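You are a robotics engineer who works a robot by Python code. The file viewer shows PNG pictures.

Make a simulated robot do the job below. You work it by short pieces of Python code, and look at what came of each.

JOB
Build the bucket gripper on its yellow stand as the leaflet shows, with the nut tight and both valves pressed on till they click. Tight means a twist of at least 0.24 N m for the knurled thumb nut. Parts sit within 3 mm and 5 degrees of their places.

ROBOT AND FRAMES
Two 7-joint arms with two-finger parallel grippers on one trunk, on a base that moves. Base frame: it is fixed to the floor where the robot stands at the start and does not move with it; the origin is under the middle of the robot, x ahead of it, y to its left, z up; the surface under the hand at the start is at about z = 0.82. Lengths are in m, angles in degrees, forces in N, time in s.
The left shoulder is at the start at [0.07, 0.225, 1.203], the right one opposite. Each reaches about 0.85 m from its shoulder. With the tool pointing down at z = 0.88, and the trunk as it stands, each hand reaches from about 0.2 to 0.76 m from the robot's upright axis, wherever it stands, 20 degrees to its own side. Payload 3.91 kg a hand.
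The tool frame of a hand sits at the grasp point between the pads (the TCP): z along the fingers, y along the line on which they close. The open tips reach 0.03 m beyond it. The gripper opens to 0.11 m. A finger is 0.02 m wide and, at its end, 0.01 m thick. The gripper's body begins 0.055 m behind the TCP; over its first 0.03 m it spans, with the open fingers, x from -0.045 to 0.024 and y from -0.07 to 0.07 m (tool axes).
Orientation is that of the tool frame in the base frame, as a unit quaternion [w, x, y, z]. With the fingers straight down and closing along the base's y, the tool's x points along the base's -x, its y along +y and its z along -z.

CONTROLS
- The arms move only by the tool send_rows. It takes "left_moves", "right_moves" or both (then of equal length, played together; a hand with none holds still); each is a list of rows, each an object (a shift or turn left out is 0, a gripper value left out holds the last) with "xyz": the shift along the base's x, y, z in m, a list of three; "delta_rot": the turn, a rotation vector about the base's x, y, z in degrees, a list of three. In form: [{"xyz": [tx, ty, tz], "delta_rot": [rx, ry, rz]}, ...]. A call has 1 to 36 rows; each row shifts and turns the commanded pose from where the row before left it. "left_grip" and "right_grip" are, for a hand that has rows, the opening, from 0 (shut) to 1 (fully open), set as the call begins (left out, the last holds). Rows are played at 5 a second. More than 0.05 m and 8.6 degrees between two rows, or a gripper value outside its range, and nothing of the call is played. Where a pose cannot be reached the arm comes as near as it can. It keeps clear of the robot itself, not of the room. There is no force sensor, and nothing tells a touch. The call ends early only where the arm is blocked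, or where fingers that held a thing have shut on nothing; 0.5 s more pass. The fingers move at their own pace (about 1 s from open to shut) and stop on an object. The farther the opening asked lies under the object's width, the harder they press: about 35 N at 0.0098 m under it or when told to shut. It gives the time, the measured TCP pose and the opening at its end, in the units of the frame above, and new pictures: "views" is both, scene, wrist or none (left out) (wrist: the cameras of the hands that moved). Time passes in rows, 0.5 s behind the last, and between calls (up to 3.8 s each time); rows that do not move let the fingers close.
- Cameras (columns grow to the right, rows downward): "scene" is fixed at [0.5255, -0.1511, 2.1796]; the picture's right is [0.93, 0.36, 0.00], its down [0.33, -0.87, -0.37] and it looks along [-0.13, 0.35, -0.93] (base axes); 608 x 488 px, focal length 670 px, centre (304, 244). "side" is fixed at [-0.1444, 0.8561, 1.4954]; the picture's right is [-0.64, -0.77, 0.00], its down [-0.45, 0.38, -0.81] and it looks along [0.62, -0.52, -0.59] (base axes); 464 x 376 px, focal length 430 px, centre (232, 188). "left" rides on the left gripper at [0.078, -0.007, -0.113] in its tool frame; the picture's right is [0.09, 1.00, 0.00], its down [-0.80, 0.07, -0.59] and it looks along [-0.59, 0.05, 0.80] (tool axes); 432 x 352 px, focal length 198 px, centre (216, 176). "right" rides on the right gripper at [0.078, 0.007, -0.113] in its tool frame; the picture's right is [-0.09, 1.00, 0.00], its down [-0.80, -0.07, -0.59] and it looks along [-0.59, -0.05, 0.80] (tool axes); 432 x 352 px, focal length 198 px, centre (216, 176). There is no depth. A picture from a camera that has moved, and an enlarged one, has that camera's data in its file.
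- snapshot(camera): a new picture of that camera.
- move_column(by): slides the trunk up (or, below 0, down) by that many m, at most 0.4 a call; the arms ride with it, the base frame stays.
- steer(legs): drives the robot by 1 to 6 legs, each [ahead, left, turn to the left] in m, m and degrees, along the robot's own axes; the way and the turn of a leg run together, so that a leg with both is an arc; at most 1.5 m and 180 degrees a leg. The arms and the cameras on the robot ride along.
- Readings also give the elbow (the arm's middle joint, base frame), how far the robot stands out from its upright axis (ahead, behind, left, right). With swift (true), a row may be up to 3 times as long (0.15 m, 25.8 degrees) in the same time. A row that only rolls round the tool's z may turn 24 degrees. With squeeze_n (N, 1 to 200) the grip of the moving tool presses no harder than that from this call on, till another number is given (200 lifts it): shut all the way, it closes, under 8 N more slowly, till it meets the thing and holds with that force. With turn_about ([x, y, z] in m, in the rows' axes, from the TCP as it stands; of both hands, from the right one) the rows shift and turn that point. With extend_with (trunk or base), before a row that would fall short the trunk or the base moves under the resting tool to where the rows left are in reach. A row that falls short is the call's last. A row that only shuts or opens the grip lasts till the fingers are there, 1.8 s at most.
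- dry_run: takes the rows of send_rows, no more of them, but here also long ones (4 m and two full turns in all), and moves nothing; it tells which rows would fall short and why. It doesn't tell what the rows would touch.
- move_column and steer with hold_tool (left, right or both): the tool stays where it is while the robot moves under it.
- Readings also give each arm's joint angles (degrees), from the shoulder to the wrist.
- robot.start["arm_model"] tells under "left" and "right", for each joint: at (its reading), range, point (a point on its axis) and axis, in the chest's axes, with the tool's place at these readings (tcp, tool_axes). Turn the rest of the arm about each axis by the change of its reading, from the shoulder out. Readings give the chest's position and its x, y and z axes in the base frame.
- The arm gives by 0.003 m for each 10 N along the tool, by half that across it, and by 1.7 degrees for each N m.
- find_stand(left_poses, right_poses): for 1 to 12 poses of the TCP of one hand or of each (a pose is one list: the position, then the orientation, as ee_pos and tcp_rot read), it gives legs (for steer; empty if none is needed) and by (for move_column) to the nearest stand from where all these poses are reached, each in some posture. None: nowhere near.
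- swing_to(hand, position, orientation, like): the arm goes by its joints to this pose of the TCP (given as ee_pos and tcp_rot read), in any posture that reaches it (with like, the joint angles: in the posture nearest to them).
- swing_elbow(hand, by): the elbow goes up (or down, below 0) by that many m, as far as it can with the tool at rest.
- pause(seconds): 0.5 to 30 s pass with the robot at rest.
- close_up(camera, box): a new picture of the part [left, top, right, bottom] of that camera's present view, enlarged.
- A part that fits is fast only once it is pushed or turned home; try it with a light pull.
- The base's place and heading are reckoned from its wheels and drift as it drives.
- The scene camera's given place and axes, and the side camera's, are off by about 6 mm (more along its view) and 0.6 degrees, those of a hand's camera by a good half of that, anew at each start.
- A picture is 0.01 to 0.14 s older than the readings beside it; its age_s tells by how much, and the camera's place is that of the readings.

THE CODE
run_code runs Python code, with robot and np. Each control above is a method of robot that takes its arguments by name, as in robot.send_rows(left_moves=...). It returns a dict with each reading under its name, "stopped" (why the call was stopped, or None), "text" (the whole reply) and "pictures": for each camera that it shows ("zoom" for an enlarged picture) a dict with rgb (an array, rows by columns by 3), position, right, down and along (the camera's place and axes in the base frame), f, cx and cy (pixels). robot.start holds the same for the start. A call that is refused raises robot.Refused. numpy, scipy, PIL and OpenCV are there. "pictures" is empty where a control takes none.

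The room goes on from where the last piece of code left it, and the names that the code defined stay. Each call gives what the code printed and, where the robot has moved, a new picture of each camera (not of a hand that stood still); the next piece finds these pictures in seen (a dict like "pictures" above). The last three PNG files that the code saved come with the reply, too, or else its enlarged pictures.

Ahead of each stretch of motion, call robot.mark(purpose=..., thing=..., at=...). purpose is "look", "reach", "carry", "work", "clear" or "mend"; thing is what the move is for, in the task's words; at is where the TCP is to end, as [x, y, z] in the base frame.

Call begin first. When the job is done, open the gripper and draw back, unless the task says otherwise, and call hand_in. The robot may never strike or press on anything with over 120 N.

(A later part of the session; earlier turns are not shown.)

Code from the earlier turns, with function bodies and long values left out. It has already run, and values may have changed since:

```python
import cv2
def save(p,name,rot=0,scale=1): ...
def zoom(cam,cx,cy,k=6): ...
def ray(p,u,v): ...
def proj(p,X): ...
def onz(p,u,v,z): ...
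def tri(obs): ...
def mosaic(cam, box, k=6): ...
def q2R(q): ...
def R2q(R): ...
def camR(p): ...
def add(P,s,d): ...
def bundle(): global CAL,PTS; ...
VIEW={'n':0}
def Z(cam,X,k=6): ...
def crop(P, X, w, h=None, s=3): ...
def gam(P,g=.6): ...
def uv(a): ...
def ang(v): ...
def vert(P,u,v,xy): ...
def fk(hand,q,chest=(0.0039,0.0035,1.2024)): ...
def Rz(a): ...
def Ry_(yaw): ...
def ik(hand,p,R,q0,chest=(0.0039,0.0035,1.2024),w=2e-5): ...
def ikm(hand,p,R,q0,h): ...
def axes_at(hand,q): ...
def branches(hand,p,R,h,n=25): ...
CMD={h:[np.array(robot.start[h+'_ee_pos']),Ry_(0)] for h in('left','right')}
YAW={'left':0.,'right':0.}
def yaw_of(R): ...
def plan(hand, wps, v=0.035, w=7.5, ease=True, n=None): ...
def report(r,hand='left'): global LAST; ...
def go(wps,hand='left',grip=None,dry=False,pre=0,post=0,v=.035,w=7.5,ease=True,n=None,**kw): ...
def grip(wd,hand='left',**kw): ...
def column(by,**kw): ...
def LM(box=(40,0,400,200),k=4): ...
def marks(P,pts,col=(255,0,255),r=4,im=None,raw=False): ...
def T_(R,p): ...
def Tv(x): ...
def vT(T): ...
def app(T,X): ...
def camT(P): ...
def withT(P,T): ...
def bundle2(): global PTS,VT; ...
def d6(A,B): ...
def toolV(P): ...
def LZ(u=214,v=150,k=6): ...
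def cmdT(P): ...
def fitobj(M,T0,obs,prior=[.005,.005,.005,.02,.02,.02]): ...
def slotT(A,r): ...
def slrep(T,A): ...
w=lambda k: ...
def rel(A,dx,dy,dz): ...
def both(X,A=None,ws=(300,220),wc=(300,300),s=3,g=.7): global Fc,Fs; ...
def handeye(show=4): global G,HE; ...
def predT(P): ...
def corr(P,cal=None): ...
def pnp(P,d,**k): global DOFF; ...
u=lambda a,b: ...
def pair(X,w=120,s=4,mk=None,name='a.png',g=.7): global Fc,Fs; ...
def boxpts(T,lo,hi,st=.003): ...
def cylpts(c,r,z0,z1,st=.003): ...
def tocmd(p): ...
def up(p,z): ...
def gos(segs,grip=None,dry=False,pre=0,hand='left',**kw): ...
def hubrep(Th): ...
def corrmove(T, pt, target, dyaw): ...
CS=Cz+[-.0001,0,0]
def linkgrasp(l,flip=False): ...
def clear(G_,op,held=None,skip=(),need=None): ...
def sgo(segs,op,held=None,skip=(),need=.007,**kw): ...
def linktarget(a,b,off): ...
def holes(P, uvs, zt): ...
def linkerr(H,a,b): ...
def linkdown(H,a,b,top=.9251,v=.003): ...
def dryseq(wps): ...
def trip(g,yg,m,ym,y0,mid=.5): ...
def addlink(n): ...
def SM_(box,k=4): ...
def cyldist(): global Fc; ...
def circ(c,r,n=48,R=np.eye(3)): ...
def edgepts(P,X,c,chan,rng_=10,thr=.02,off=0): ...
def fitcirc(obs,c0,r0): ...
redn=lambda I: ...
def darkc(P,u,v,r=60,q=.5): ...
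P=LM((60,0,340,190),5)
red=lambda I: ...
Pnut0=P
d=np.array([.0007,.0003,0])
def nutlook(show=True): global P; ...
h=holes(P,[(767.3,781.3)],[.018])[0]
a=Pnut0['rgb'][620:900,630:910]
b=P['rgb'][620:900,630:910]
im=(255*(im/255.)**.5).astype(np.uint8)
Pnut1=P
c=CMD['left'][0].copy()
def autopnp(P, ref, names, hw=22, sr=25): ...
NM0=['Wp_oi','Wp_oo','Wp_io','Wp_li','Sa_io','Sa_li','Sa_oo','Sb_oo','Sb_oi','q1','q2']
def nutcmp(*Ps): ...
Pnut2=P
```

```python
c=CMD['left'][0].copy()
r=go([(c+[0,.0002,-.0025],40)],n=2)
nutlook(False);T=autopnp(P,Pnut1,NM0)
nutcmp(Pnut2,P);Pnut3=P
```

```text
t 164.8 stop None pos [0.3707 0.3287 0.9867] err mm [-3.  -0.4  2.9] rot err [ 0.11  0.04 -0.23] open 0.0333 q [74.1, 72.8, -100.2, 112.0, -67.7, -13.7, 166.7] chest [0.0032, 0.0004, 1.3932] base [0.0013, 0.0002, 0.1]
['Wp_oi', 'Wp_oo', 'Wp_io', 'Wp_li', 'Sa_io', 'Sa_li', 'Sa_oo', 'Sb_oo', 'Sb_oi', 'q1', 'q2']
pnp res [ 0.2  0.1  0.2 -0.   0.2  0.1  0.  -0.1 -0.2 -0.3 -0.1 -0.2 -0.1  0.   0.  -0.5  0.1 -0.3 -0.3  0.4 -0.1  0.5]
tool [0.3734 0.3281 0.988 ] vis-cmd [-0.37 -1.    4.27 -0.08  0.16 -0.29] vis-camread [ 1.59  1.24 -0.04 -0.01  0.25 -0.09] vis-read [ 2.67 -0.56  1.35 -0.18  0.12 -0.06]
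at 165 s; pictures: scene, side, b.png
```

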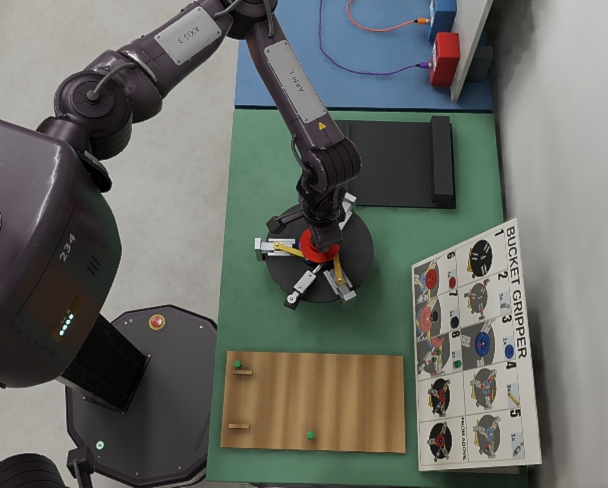

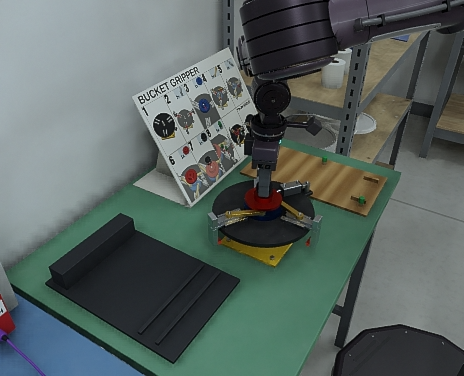

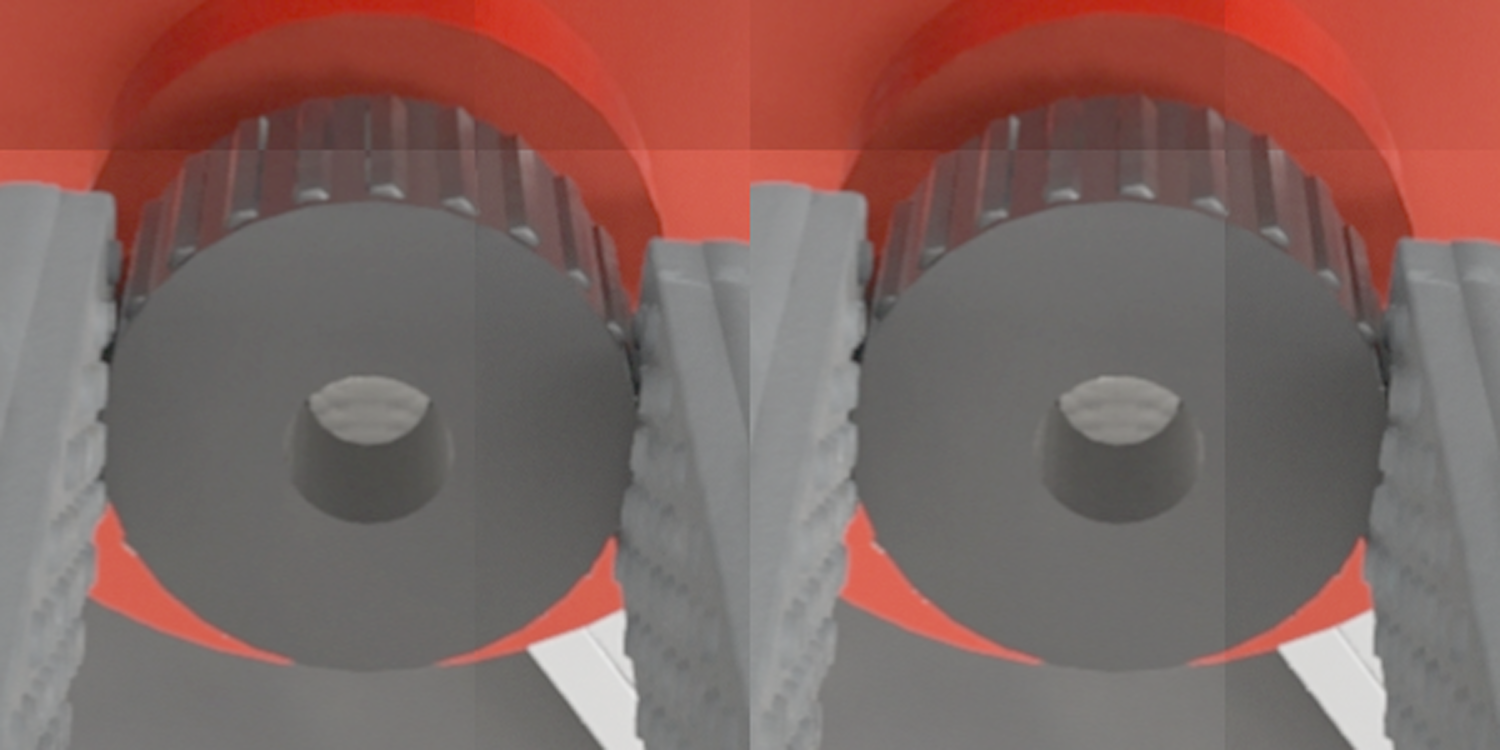

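```python
def roll(deg,w=22,gripw=None,dry=False,pre=0,**kw):
    n=max(1,int(np.ceil(abs(deg)/w)))
    st=np.array([.5]+[1]*(n-1)+[.5]) if n>2 else np.ones(n)
    st=st/st.sum()*deg
    rows=[{'xyz':[0,0,0]}]*pre+[{'delta_rot':[0,0,float(s)]} for s in st]
    t_=robot.dry_run(left_moves=rows)['text']
    if dry or t_!='every row is in reach':
        print('DRY',len(rows),t_);return
    if gripw is not None: kw['left_grip']=gripw/.11
    r=robot.send_rows(left_moves=rows,**kw);VIEW['n']+=1;YAW['left']+=deg;report(r)
    if r['stopped']: print(r['text']);raise RuntimeError('stopped')
    return r
robot.mark(purpose='work',thing='knurled thumb nut',at=[float(x) for x in CMD['left'][0]])
r=roll(-330)
nutlook();Pnut4=P
pair(up(CS,.957),70,10)
```

```text
t 168.4 stop None pos [0.3716 0.3278 0.9862] err mm [-2.1 -1.3  2.4] rot err [-0.13  0.19 -0.04] open 0.0333 q [91.8, 70.4, -121.6, 112.6, -61.8, -10.4, -160.6] chest [0.0035, 0.0003, 1.3931] base [0.0013, 0.0002, 0.1]
at 168 s; pictures: scene, left, side, b.png, a.png
```

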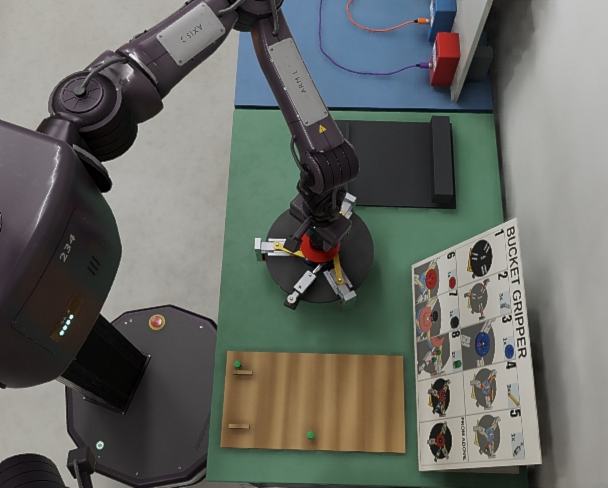

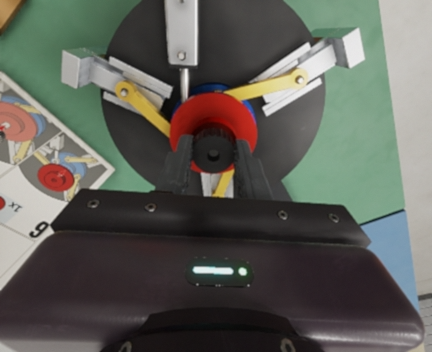

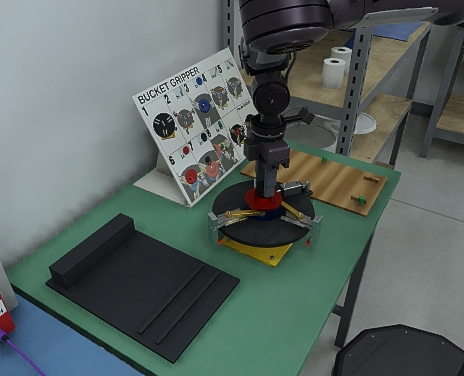

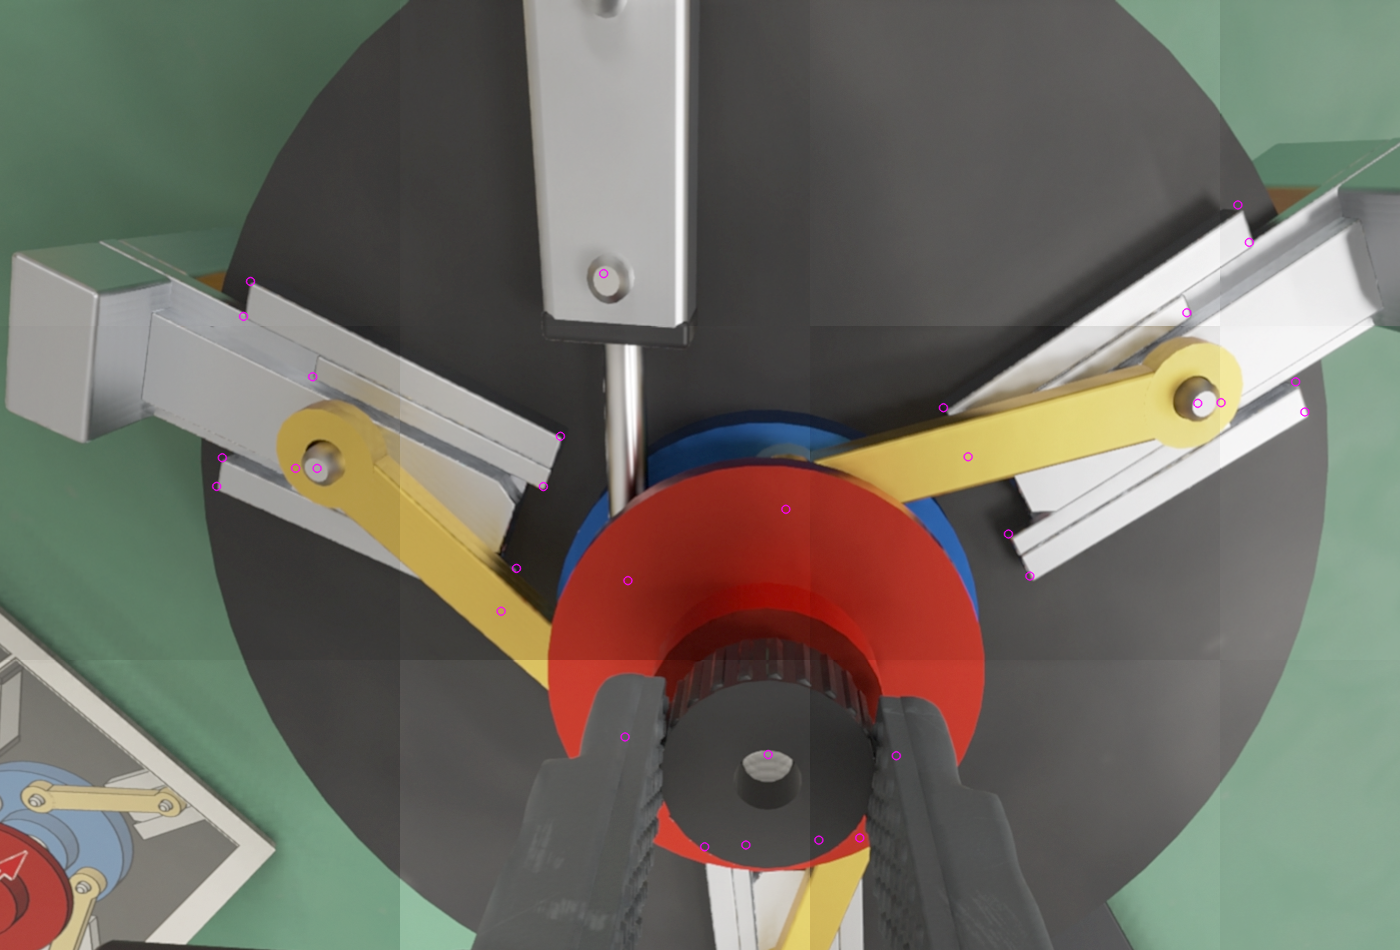

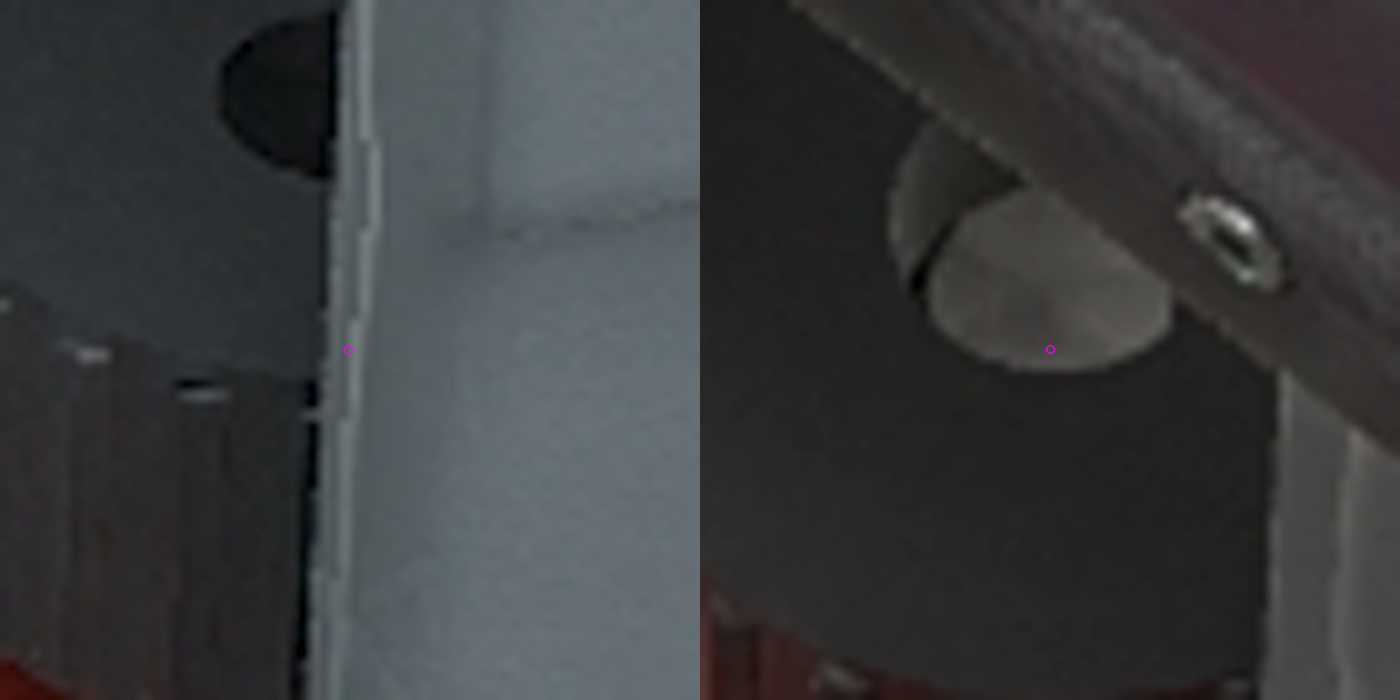

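```python
T=pnp(P,{'Wp_oi':(1299,387),'Wp_oo':(1308.5,417.5),'Wp_io':(1033,581),'Wp_li':(1011,539),'Wm_io':(946,413.5),'Wm_oo':(1241.5,211),'Sa_io':(562.5,439),'Sa_li':(546,489.5),'Sa_oo':(252,283),'Sb_oo':(218,488.5),'Sb_oi':(223,459)})
h=holes(P,[(767.3,780.3)],[.018])[0];print(h,(h-CS)[:2]*1000)
nutcmp(Pnut3,P)
print(tri([(corr(Pnut4),606.5,280.5),(corr(Pnut0),441,419),(corr(Pnut1),432,426)]))
```

```text
pnp res [ 0.   0.6 -0.4  0.3 -0.8 -0.3 -0.  -0.4  0.4 -1.3  0.6 -0.4  0.1  0.4 -0.7  0.1  0.4  0.3 -0.4 -0.2  0.4  0.7]
tool [0.3734 0.3279 0.9867] vis-cmd [-0.35 -1.22  2.96 -0.1   0.1   0.02] vis-camread [ 0.58 -0.51 -0.19 -0.1  -0.02  0.09] vis-read [ 1.79  0.12  0.53  0.03 -0.09  0.07]
[0.3737 0.3281 0.9687] [ 0.0715 -0.7372]
(array([0.3789, 0.26  , 0.9384]), [np.float64(0.00023891297502424998), np.float64(0.00013026312184112574), np.float64(0.0001569796388567467)])
at 168 s; pictures: b.png
```

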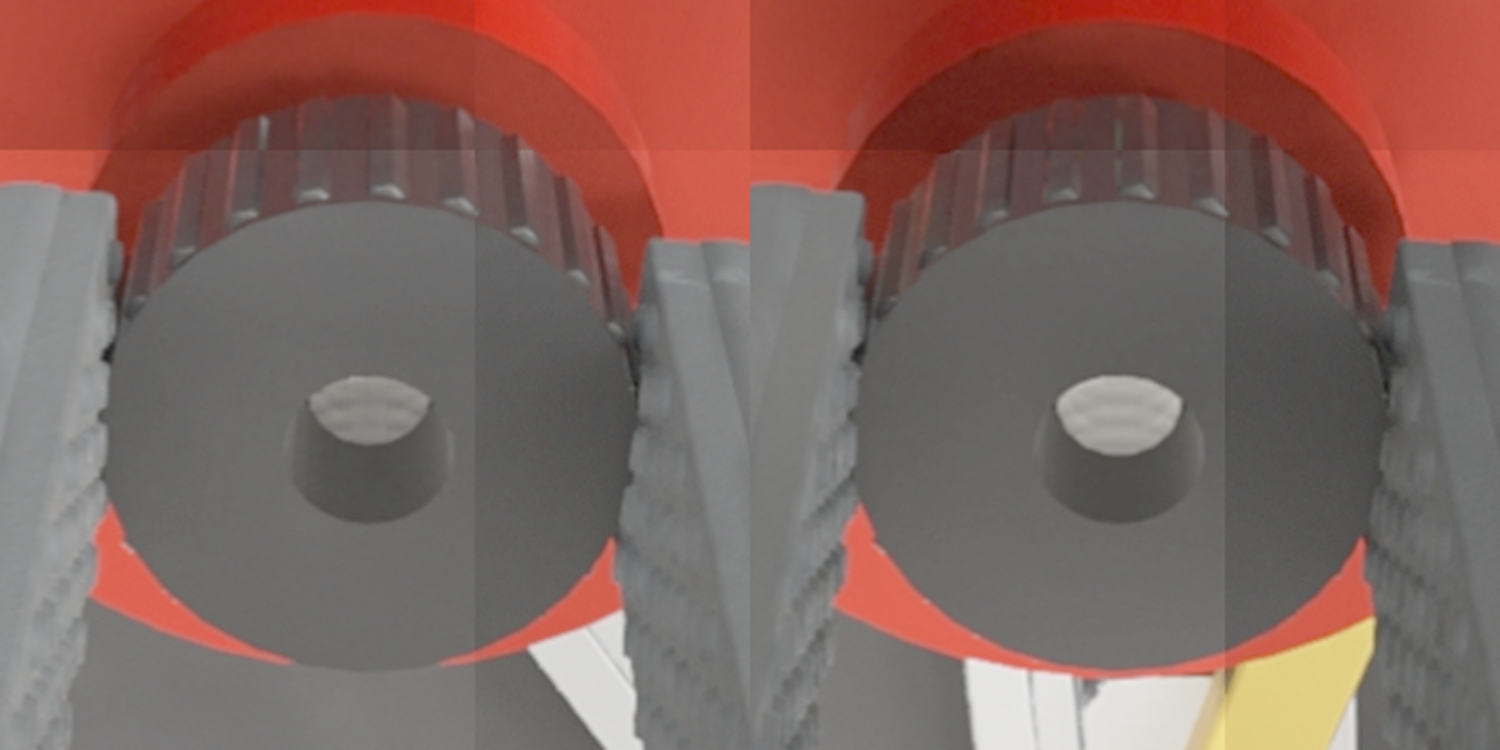

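```python
X=up(CS,.955);F=crop(Z('side',X),X,200,200,6)
im=marks(gam(F,.5),list(circ(up(CS,.9474),.02,36))+list(circ(up(CS,.9687),.017,36))+list(circ(up(CS,.9537),.017,36)),r=2)
save(im,'a.png')
print(robot.start['arm_model']['left'])
```

```text
{'at': [4.81, 146.64, 7.34, 104.01, -83.87, 57.53, 108.89], 'range': [[-66.0, 170.0], [-23.0, 147.0], [-147.0, 147.0], [2.0, 144.0], [-84.0, 84.0], [-115.0, 115.0], [-172.0, 172.0]], 'point': [[0.0663, 0.1526, 0.0007], [0.0663, 0.2226, 0.0008], [0.0597, 0.272, 0.0758], [0.0641, 0.385, 0.2539], [0.344, 0.3277, 0.2565], [0.3648, 0.3876, 0.2165], [0.3652, 0.3878, 0.1615]], 'axis': [[0.0, -1.0, -0.002], [0.9962, -0.0002, 0.087], [0.0727, -0.5483, -0.8331], [0.1747, 0.8294, -0.5306], [-0.1673, -0.5061, -0.8461], [-0.9461, 0.3237, -0.0066], [-0.0077, -0.0023, 1.0]], 'slides': [False, False, False, False, False, False, False], 'tcp': [0.3662, 0.3881, 0.0265], 'tool_axes': [[-1.0, 0.0, -0.0077], [0.0, 1.0, 0.0023], [0.0077, 0.0023, -1.0]]}
at 168 s; pictures: a.png
```

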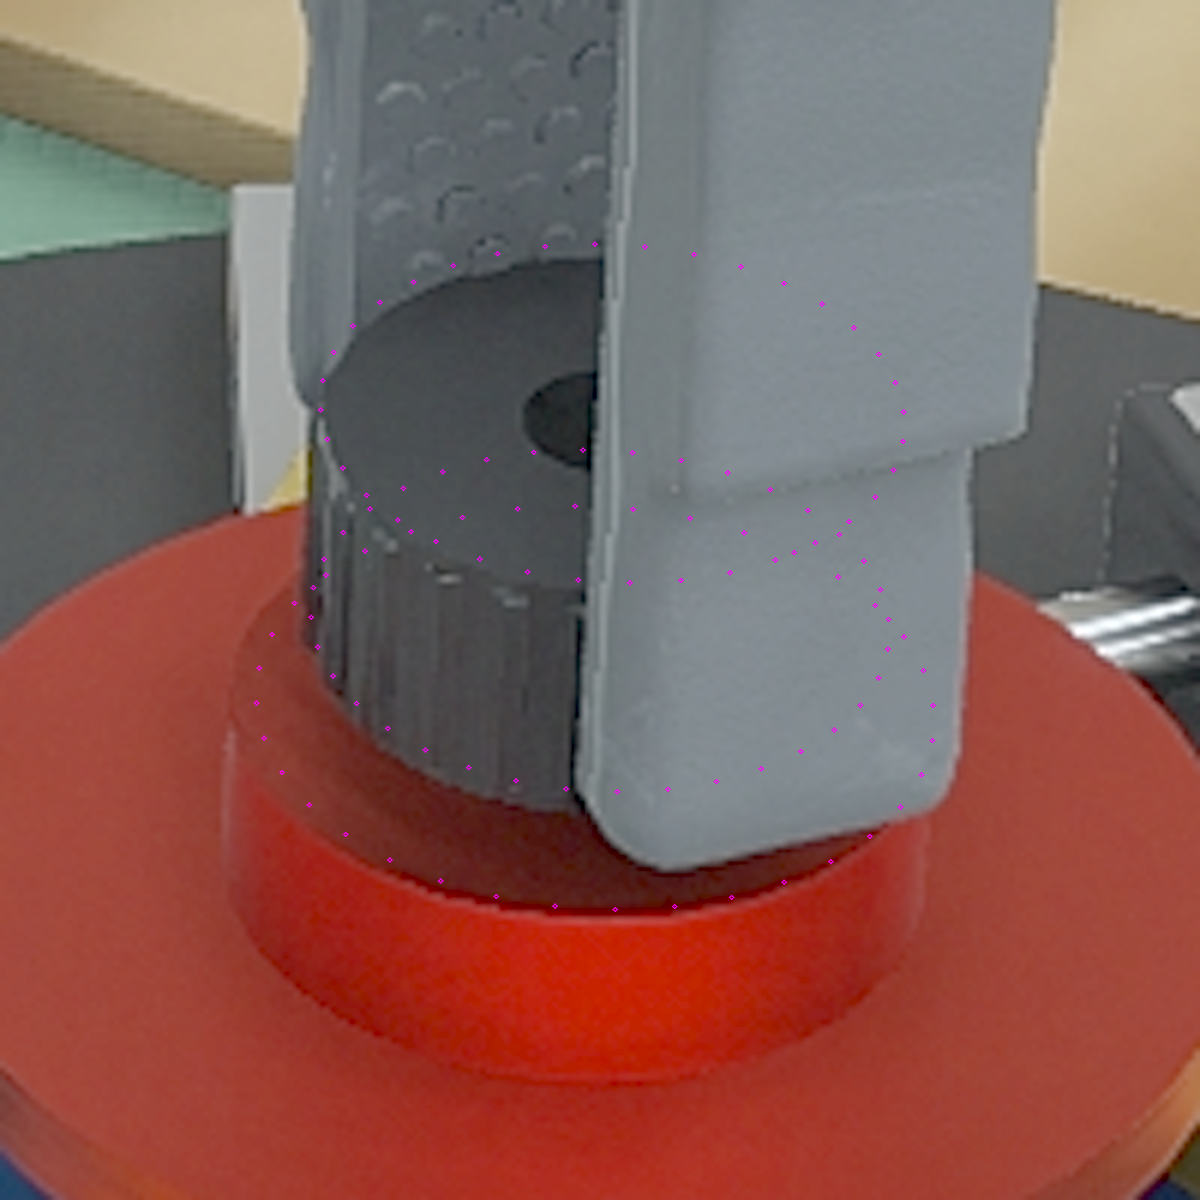

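```python
def raw(rows,gripw=None,**kw):
    t_=robot.dry_run(left_moves=rows)['text']
    if t_!='every row is in reach':
        print('DRY',len(rows),t_);raise RuntimeError('not moved')
    if gripw is not None: kw['left_grip']=gripw/.11
    r=robot.send_rows(left_moves=rows,**kw);VIEW['n']+=1
    for w_ in rows:
        YAW['left']+=w_.get('delta_rot',[0,0,0])[2];CMD['left'][0]=CMD['left'][0]+w_.get('xyz',[0,0,0])
    report(r)
    if r['stopped']: print(r['text']);raise RuntimeError('stopped')
    return r
def rr(deg,w=23.5):
    n=int(np.ceil(abs(deg)/w));return [{'delta_rot':[0,0,deg/n]}]*n
def back(deg,sh=(0,0,0)):
    return raw([{'xyz':[0,0,0]}]+rr(deg-8)+[{'xyz':list(sh),'delta_rot':[0,0,8]}],.044)
def screw(deg):
    dz=-.0015*deg/360/2
    return raw([{'xyz':[0,0,0]},{'xyz':[0,0,dz],'delta_rot':[0,0,-8]}]+rr(-(deg-16))+[{'xyz':[0,0,dz],'delta_rot':[0,0,-8]}],0)
robot.mark(purpose='work',thing='knurled thumb nut',at=[float(x) for x in CMD['left'][0]+[0,0,-.0014]])
back(330,(0,-.0003,0));nutlook(False);Pa=P;T=autopnp(P,Pnut1,NM0)
screw(330);nutlook(False);NM1=['Wp_oi','Wp_oo','Wp_io','Wp_li','Wm_oo','Sa_io','Sa_li','Sa_oo','Sb_oo','Sb_oi','q2'];T=autopnp(P,Pnut4,NM1);Pnut5=P
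nutcmp(Pnut4,Pa,P)
def nutside(zt=None):
    X=up(CS,.955);F=crop(Z('side',X),X,160,160,5)
    save(marks(gam(F,.5),list(circ(up(CS,.9474),.017,36)),r=2),'a.png');return F
nutside();
```

```text
t 172.4 stop None pos [0.373  0.3283 0.9847] err mm [-0.7 -0.5  0.9] rot err [-0.25  0.03 -0.23] open 0.0442 q [71.8, 72.7, -98.1, 111.6, -67.8, -14.1, 166.4] chest [0.0047, 0.0005, 1.3941] base [0.0013, 0.0002, 0.1]
['Wp_oi', 'Wp_oo', 'Wp_io', 'Wp_li', 'Sa_io', 'Sa_li', 'Sa_oo', 'Sb_oo', 'Sb_oi', 'q1', 'q2']
pnp res [ 0.2  0.   0.2 -0.1  0.1  0.2 -0.   0.  -0.  -0.2 -0.4 -0.3 -0.1 -0.2 -0.1 -0.5  0.2 -0.2 -0.   0.7 -0.1  0.3]
tool [0.3737 0.3286 0.9854] vis-cmd [ 0.   -0.26  1.59 -0.2   0.17 -0.19] vis-camread [ 1.96 -0.02 -0.44 -0.04  0.15 -0.17] vis-read [0.74 0.27 0.66 0.05 0.14 0.04]
t 176.8 stop None pos [0.3724 0.3295 0.9836] err mm [-1.3  0.7  1.2] rot err [0.   0.   0.05] open 0.0332 q [90.6, 70.4, -120.7, 112.4, -61.5, -10.9, -160.9] chest [0.0047, 0.0005, 1.3938] base [0.0013, 0.0002, 0.1]
['Wp_oi', 'Wp_oo', 'Wp_io', 'Wp_li', 'Wm_oo', 'Sa_io', 'Sa_li', 'Sa_oo', 'Sb_oo', 'Sb_oi', 'q2']
pnp res [ 0.   0.1 -0.  -0.1 -0.  -0.   0.1 -0.2 -0.1  0.1  0.1 -0.1  0.   0.2  0.1  0.1 -0.1 -0.2 -0.2 -0.1 -0.   0.1]
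tool [0.3735 0.3285 0.9839] vis-cmd [-0.2  -0.37  1.52 -0.08 -0.05 -0.12] vis-camread [ 0.81  0.46  0.07 -0.09  0.13  0.05] vis-read [ 1.13 -1.03  0.31 -0.08 -0.05 -0.17]
at 177 s; pictures: scene, side, b.png, a.png
```

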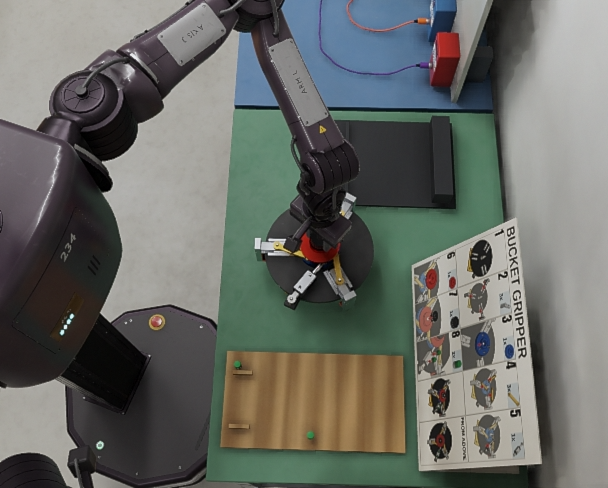

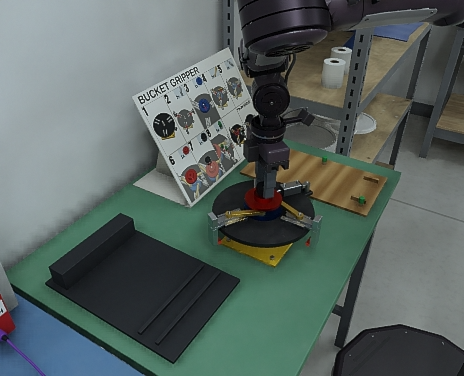

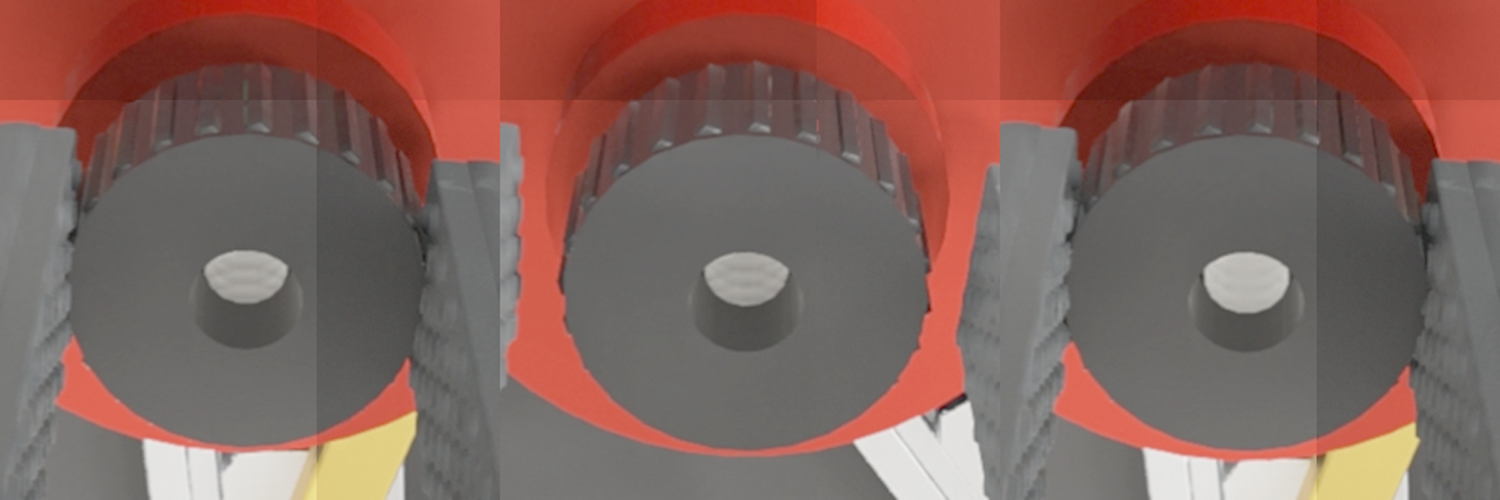

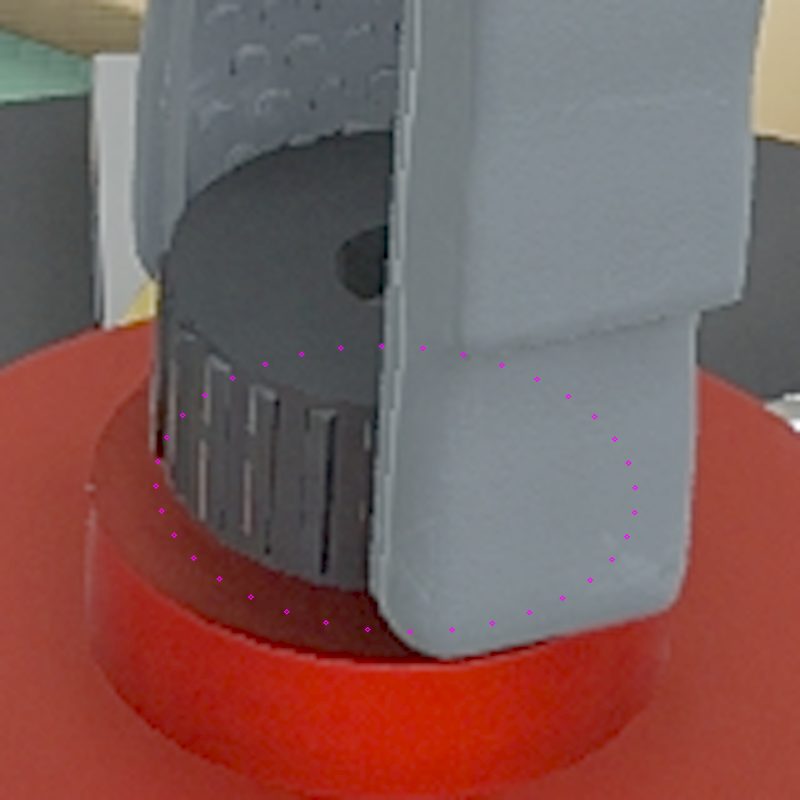

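```python
robot.mark(purpose='work',thing='knurled thumb nut',at=[float(x) for x in CMD['left'][0]+[0,0,-.0014]])
back(330);nutlook(False);Pa=P;T=autopnp(P,Pnut1,NM0)
screw(330);nutlook(False);T=autopnp(P,Pnut4,NM1);Pnut6=P
nutcmp(Pnut5,Pa,P)
F6=nutside()
```

```text
t 180.8 stop None pos [0.3721 0.33   0.9839] err mm [-1.6  1.2  1.5] rot err [-0.19  0.18  0.5 ] open 0.0441 q [72.3, 72.7, -98.8, 111.4, -67.6, -13.8, 166.8] chest [0.0046, 0.0014, 1.3937] base [0.0013, 0.0002, 0.1]
['Wp_oi', 'Wp_oo', 'Wp_io', 'Wp_li', 'Sa_io', 'Sa_li', 'Sa_oo', 'Sb_oo', 'Sb_oi', 'q1', 'q2']
pnp res [ 0.2 -0.1  0.2 -0.1  0.   0.1 -0.  -0.  -0.1 -0.4 -0.1 -0.3 -0.  -0.1 -0.1 -0.5  0.  -0.3 -0.2  0.7  0.   0.5]
tool [0.3735 0.329  0.9841] vis-cmd [-0.28  0.15  1.72 -0.24  0.26  0.21] vis-camread [ 1.74  0.78  0.54 -0.03  0.08 -0.11] vis-read [ 1.36 -1.01  0.21 -0.05  0.09 -0.29]
t 185.4 stop None pos [0.3711 0.3284 0.9828] err mm [-2.6 -0.4  1.8] rot err [-0.16  0.03 -0.04] open 0.0331 q [89.9, 70.5, -120.1, 112.2, -61.5, -11.0, -161.2] chest [0.0048, 0.0013, 1.3935] base [0.0013, 0.0002, 0.1]
['Wp_oi', 'Wp_oo', 'Wp_io', 'Wp_li', 'Wm_oo', 'Sa_io', 'Sa_li', 'Sa_oo', 'Sb_oo', 'Sb_oi', 'q2']
pnp res [ 0.2  0.  -0.1  0.1 -0.2 -0.  -0.1 -0.1 -0.1 -0.1  0.2 -0.1 -0.  -0.   0.2  0.2 -0.1 -0.1 -0.1  0.1  0.  -0.1]
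tool [0.3735 0.3285 0.9825] vis-cmd [-0.21 -0.37  1.44 -0.19 -0.    0.01] vis-camread [ 1.2   0.8  -1.26  0.02  0.1   0.21] vis-read [ 2.43  0.07 -0.33 -0.03 -0.03  0.05]
at 185 s; pictures: scene, side, b.png, a.png
```

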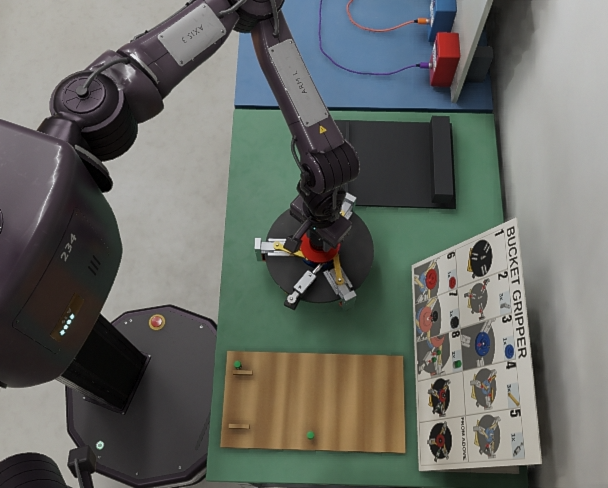

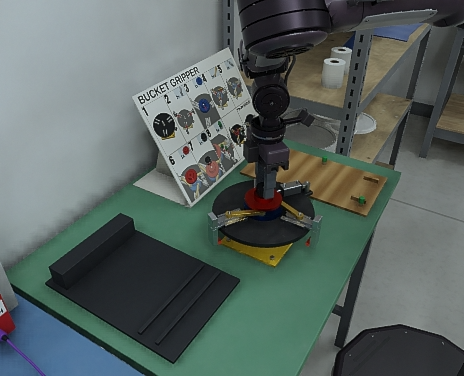

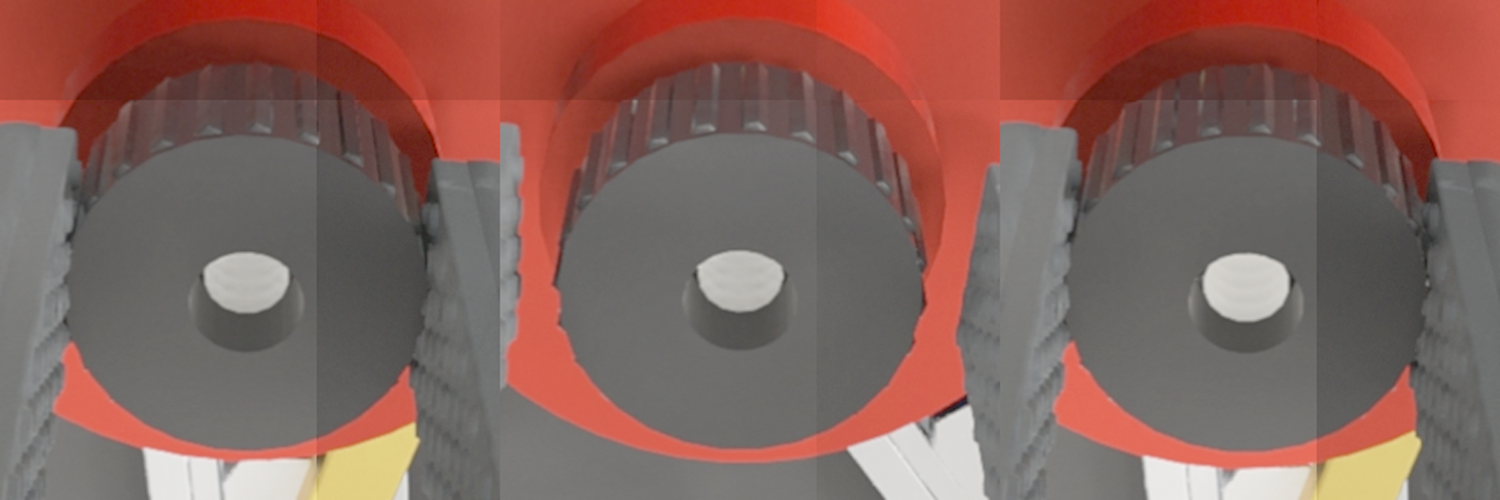

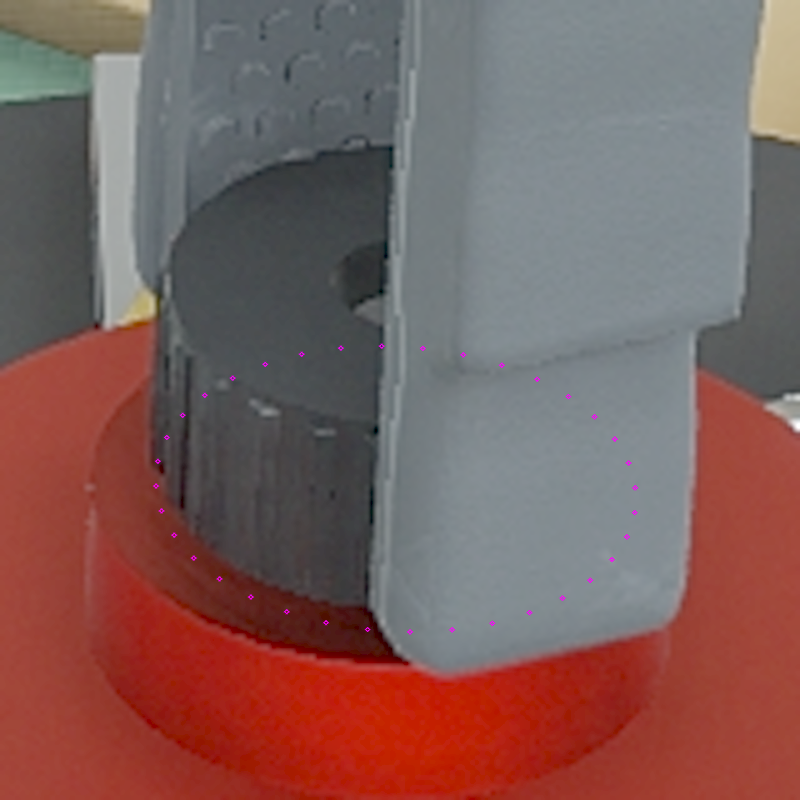

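```python
robot.mark(purpose='work',thing='knurled thumb nut',at=[float(x) for x in CMD['left'][0]+[0,0,-.0014]])
back(330);nutlook(False);Pa=P;T=autopnp(P,Pnut1,NM0)
screw(330);nutlook(False);T=autopnp(P,Pnut4,NM1);Pnut7=P
nutcmp(Pnut6,Pa,P)
F7=nutside()
```

```text
t 189.4 stop None pos [0.3709 0.3287 0.9828] err mm [-2.8 -0.1  1.8] rot err [0.11 0.04 0.13] open 0.0441 q [71.2, 72.4, -97.9, 111.2, -67.6, -14.5, 166.5] chest [0.0047, 0.0004, 1.395] base [0.0013, 0.0002, 0.1]
['Wp_oi', 'Wp_oo', 'Wp_io', 'Wp_li', 'Sa_io', 'Sa_li', 'Sa_oo', 'Sb_oo', 'Sb_oi', 'q1', 'q2']
pnp res [ 0.5  0.   0.1 -0.1 -0.2  0.3 -0.2  0.2 -0.  -0.2 -0.1 -0.2  0.2 -0.1 -0.1 -0.5  0.3 -0.3 -0.2  0.4 -0.2  0.1]
tool [0.3735 0.329  0.9825] vis-cmd [-0.19  0.17  1.45 -0.    0.18 -0.04] vis-camread [ 1.44  1.53 -0.62  0.    0.13 -0.1 ] vis-read [ 2.64  0.31 -0.33 -0.11  0.14 -0.17]
t 194.4 stop None pos [0.3722 0.3286 0.9791] err mm [-1.5 -0.2 -0.5] rot err [ 0.19  0.13 -0.04] open 0.0327 q [90.4, 69.8, -121.3, 111.9, -61.0, -11.1, -160.7] chest [0.0045, 0.0002, 1.3951] base [0.0013, 0.0002, 0.1]
['Wp_oi', 'Wp_oo', 'Wp_io', 'Wp_li', 'Wm_oo', 'Sa_io', 'Sa_li', 'Sa_oo', 'Sb_oo', 'Sb_oi', 'q2']
pnp res [ 0.2 -0.   0.1 -0.1 -0.2 -0.  -0.1 -0.  -0.2  0.  -0.  -0.  -0.   0.1  0.5  0.  -0.2 -0.  -0.2 -0.  -0.   0. ]
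tool [0.3736 0.3284 0.9807] vis-cmd [-0.15 -0.48  1.01  0.16  0.07 -0.02] vis-camread [ 1.65  1.76 -0.75 -0.11  0.04 -0.07] vis-read [ 1.38 -0.24  1.56 -0.02 -0.06  0.02]
at 194 s; pictures: scene, side, b.png, a.png
```

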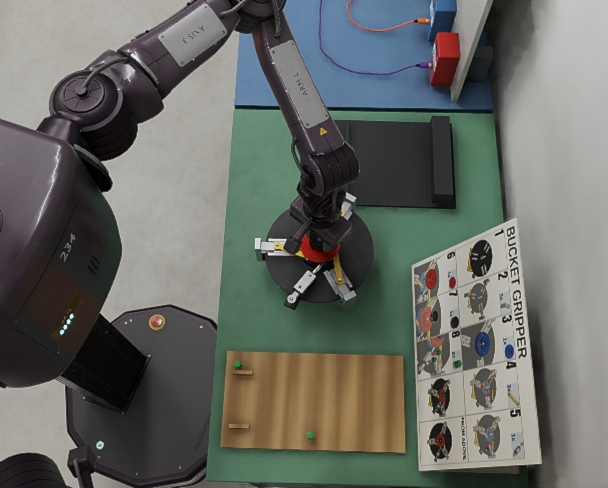

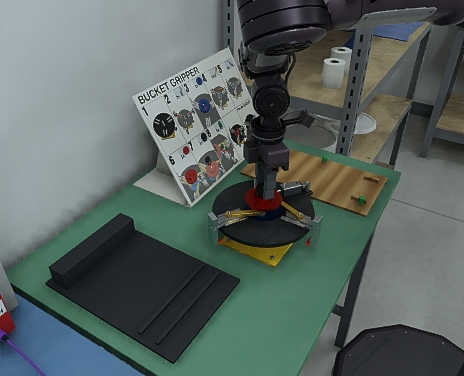

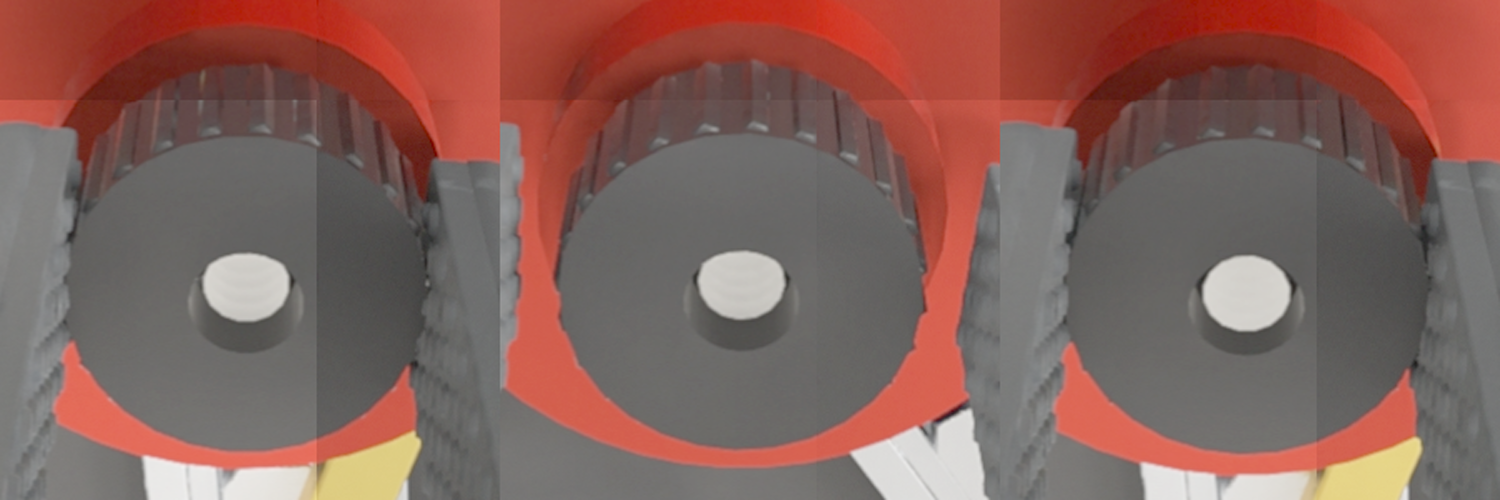

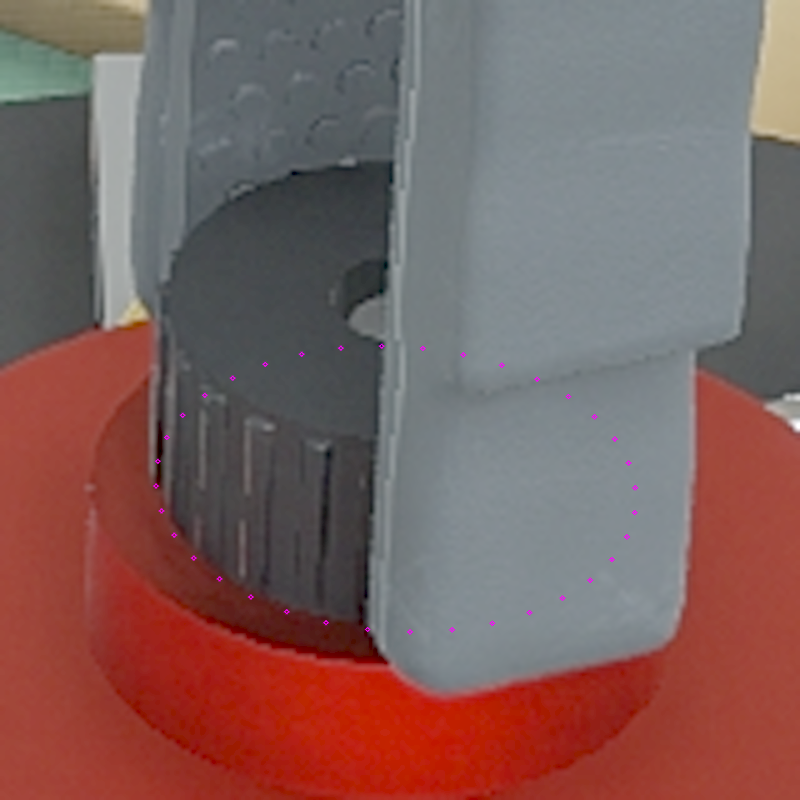

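```python
robot.mark(purpose='work',thing='knurled thumb nut',at=[float(x) for x in CMD['left'][0]+[0,0,-.0006]])
back(330);nutlook(False);Pa=P;T=autopnp(P,Pnut1,NM0)
screw(135);nutlook(False);Pnut8=P
save(marks(gam(P,.75),[v for k,v in PTS.items() if k!='nut']),'c.png')
nutcmp(Pnut7,Pa,P)
F8=nutside()
```

```text
t 198.5 stop None pos [0.3714 0.3275 0.9813] err mm [-2.3 -1.3  1.7] rot err [0.03 0.25 0.35] open 0.0439 q [69.7, 72.3, -96.4, 111.1, -67.8, -14.8, 166.6] chest [0.0046, 0.0004, 1.3952] base [0.0013, 0.0002, 0.1]
['Wp_oi', 'Wp_oo', 'Wp_io', 'Wp_li', 'Sa_io', 'Sa_li', 'Sa_oo', 'Sb_oo', 'Sb_oi', 'q1', 'q2']
pnp res [ 0.5 -0.1  0.  -0.2 -0.2  0.1 -0.3 -0.2  0.1 -0.1  0.  -0.1  0.1 -0.1 -0.2 -0.4  0.2 -0.1 -0.1  0.6 -0.2  0.3]
tool [0.373  0.3281 0.9812] vis-cmd [-0.7  -0.72  1.57  0.    0.28  0.25] vis-camread [ 2.19 -0.11 -1.03  0.05  0.1   0.05] vis-read [ 1.63  0.62 -0.08 -0.03  0.02 -0.1 ]
t 202.0 stop None pos [0.3721 0.3289 0.9797] err mm [-1.6  0.1  0.6] rot err [0.   0.   0.54] open 0.0333 q [78.5, 71.8, -106.9, 111.4, -64.9, -13.3, 32.8] chest [0.0045, 0.0004, 1.3948] base [0.0013, 0.0002, 0.1]
at 202 s; pictures: scene, left, side, c.png, b.png, a.png
```

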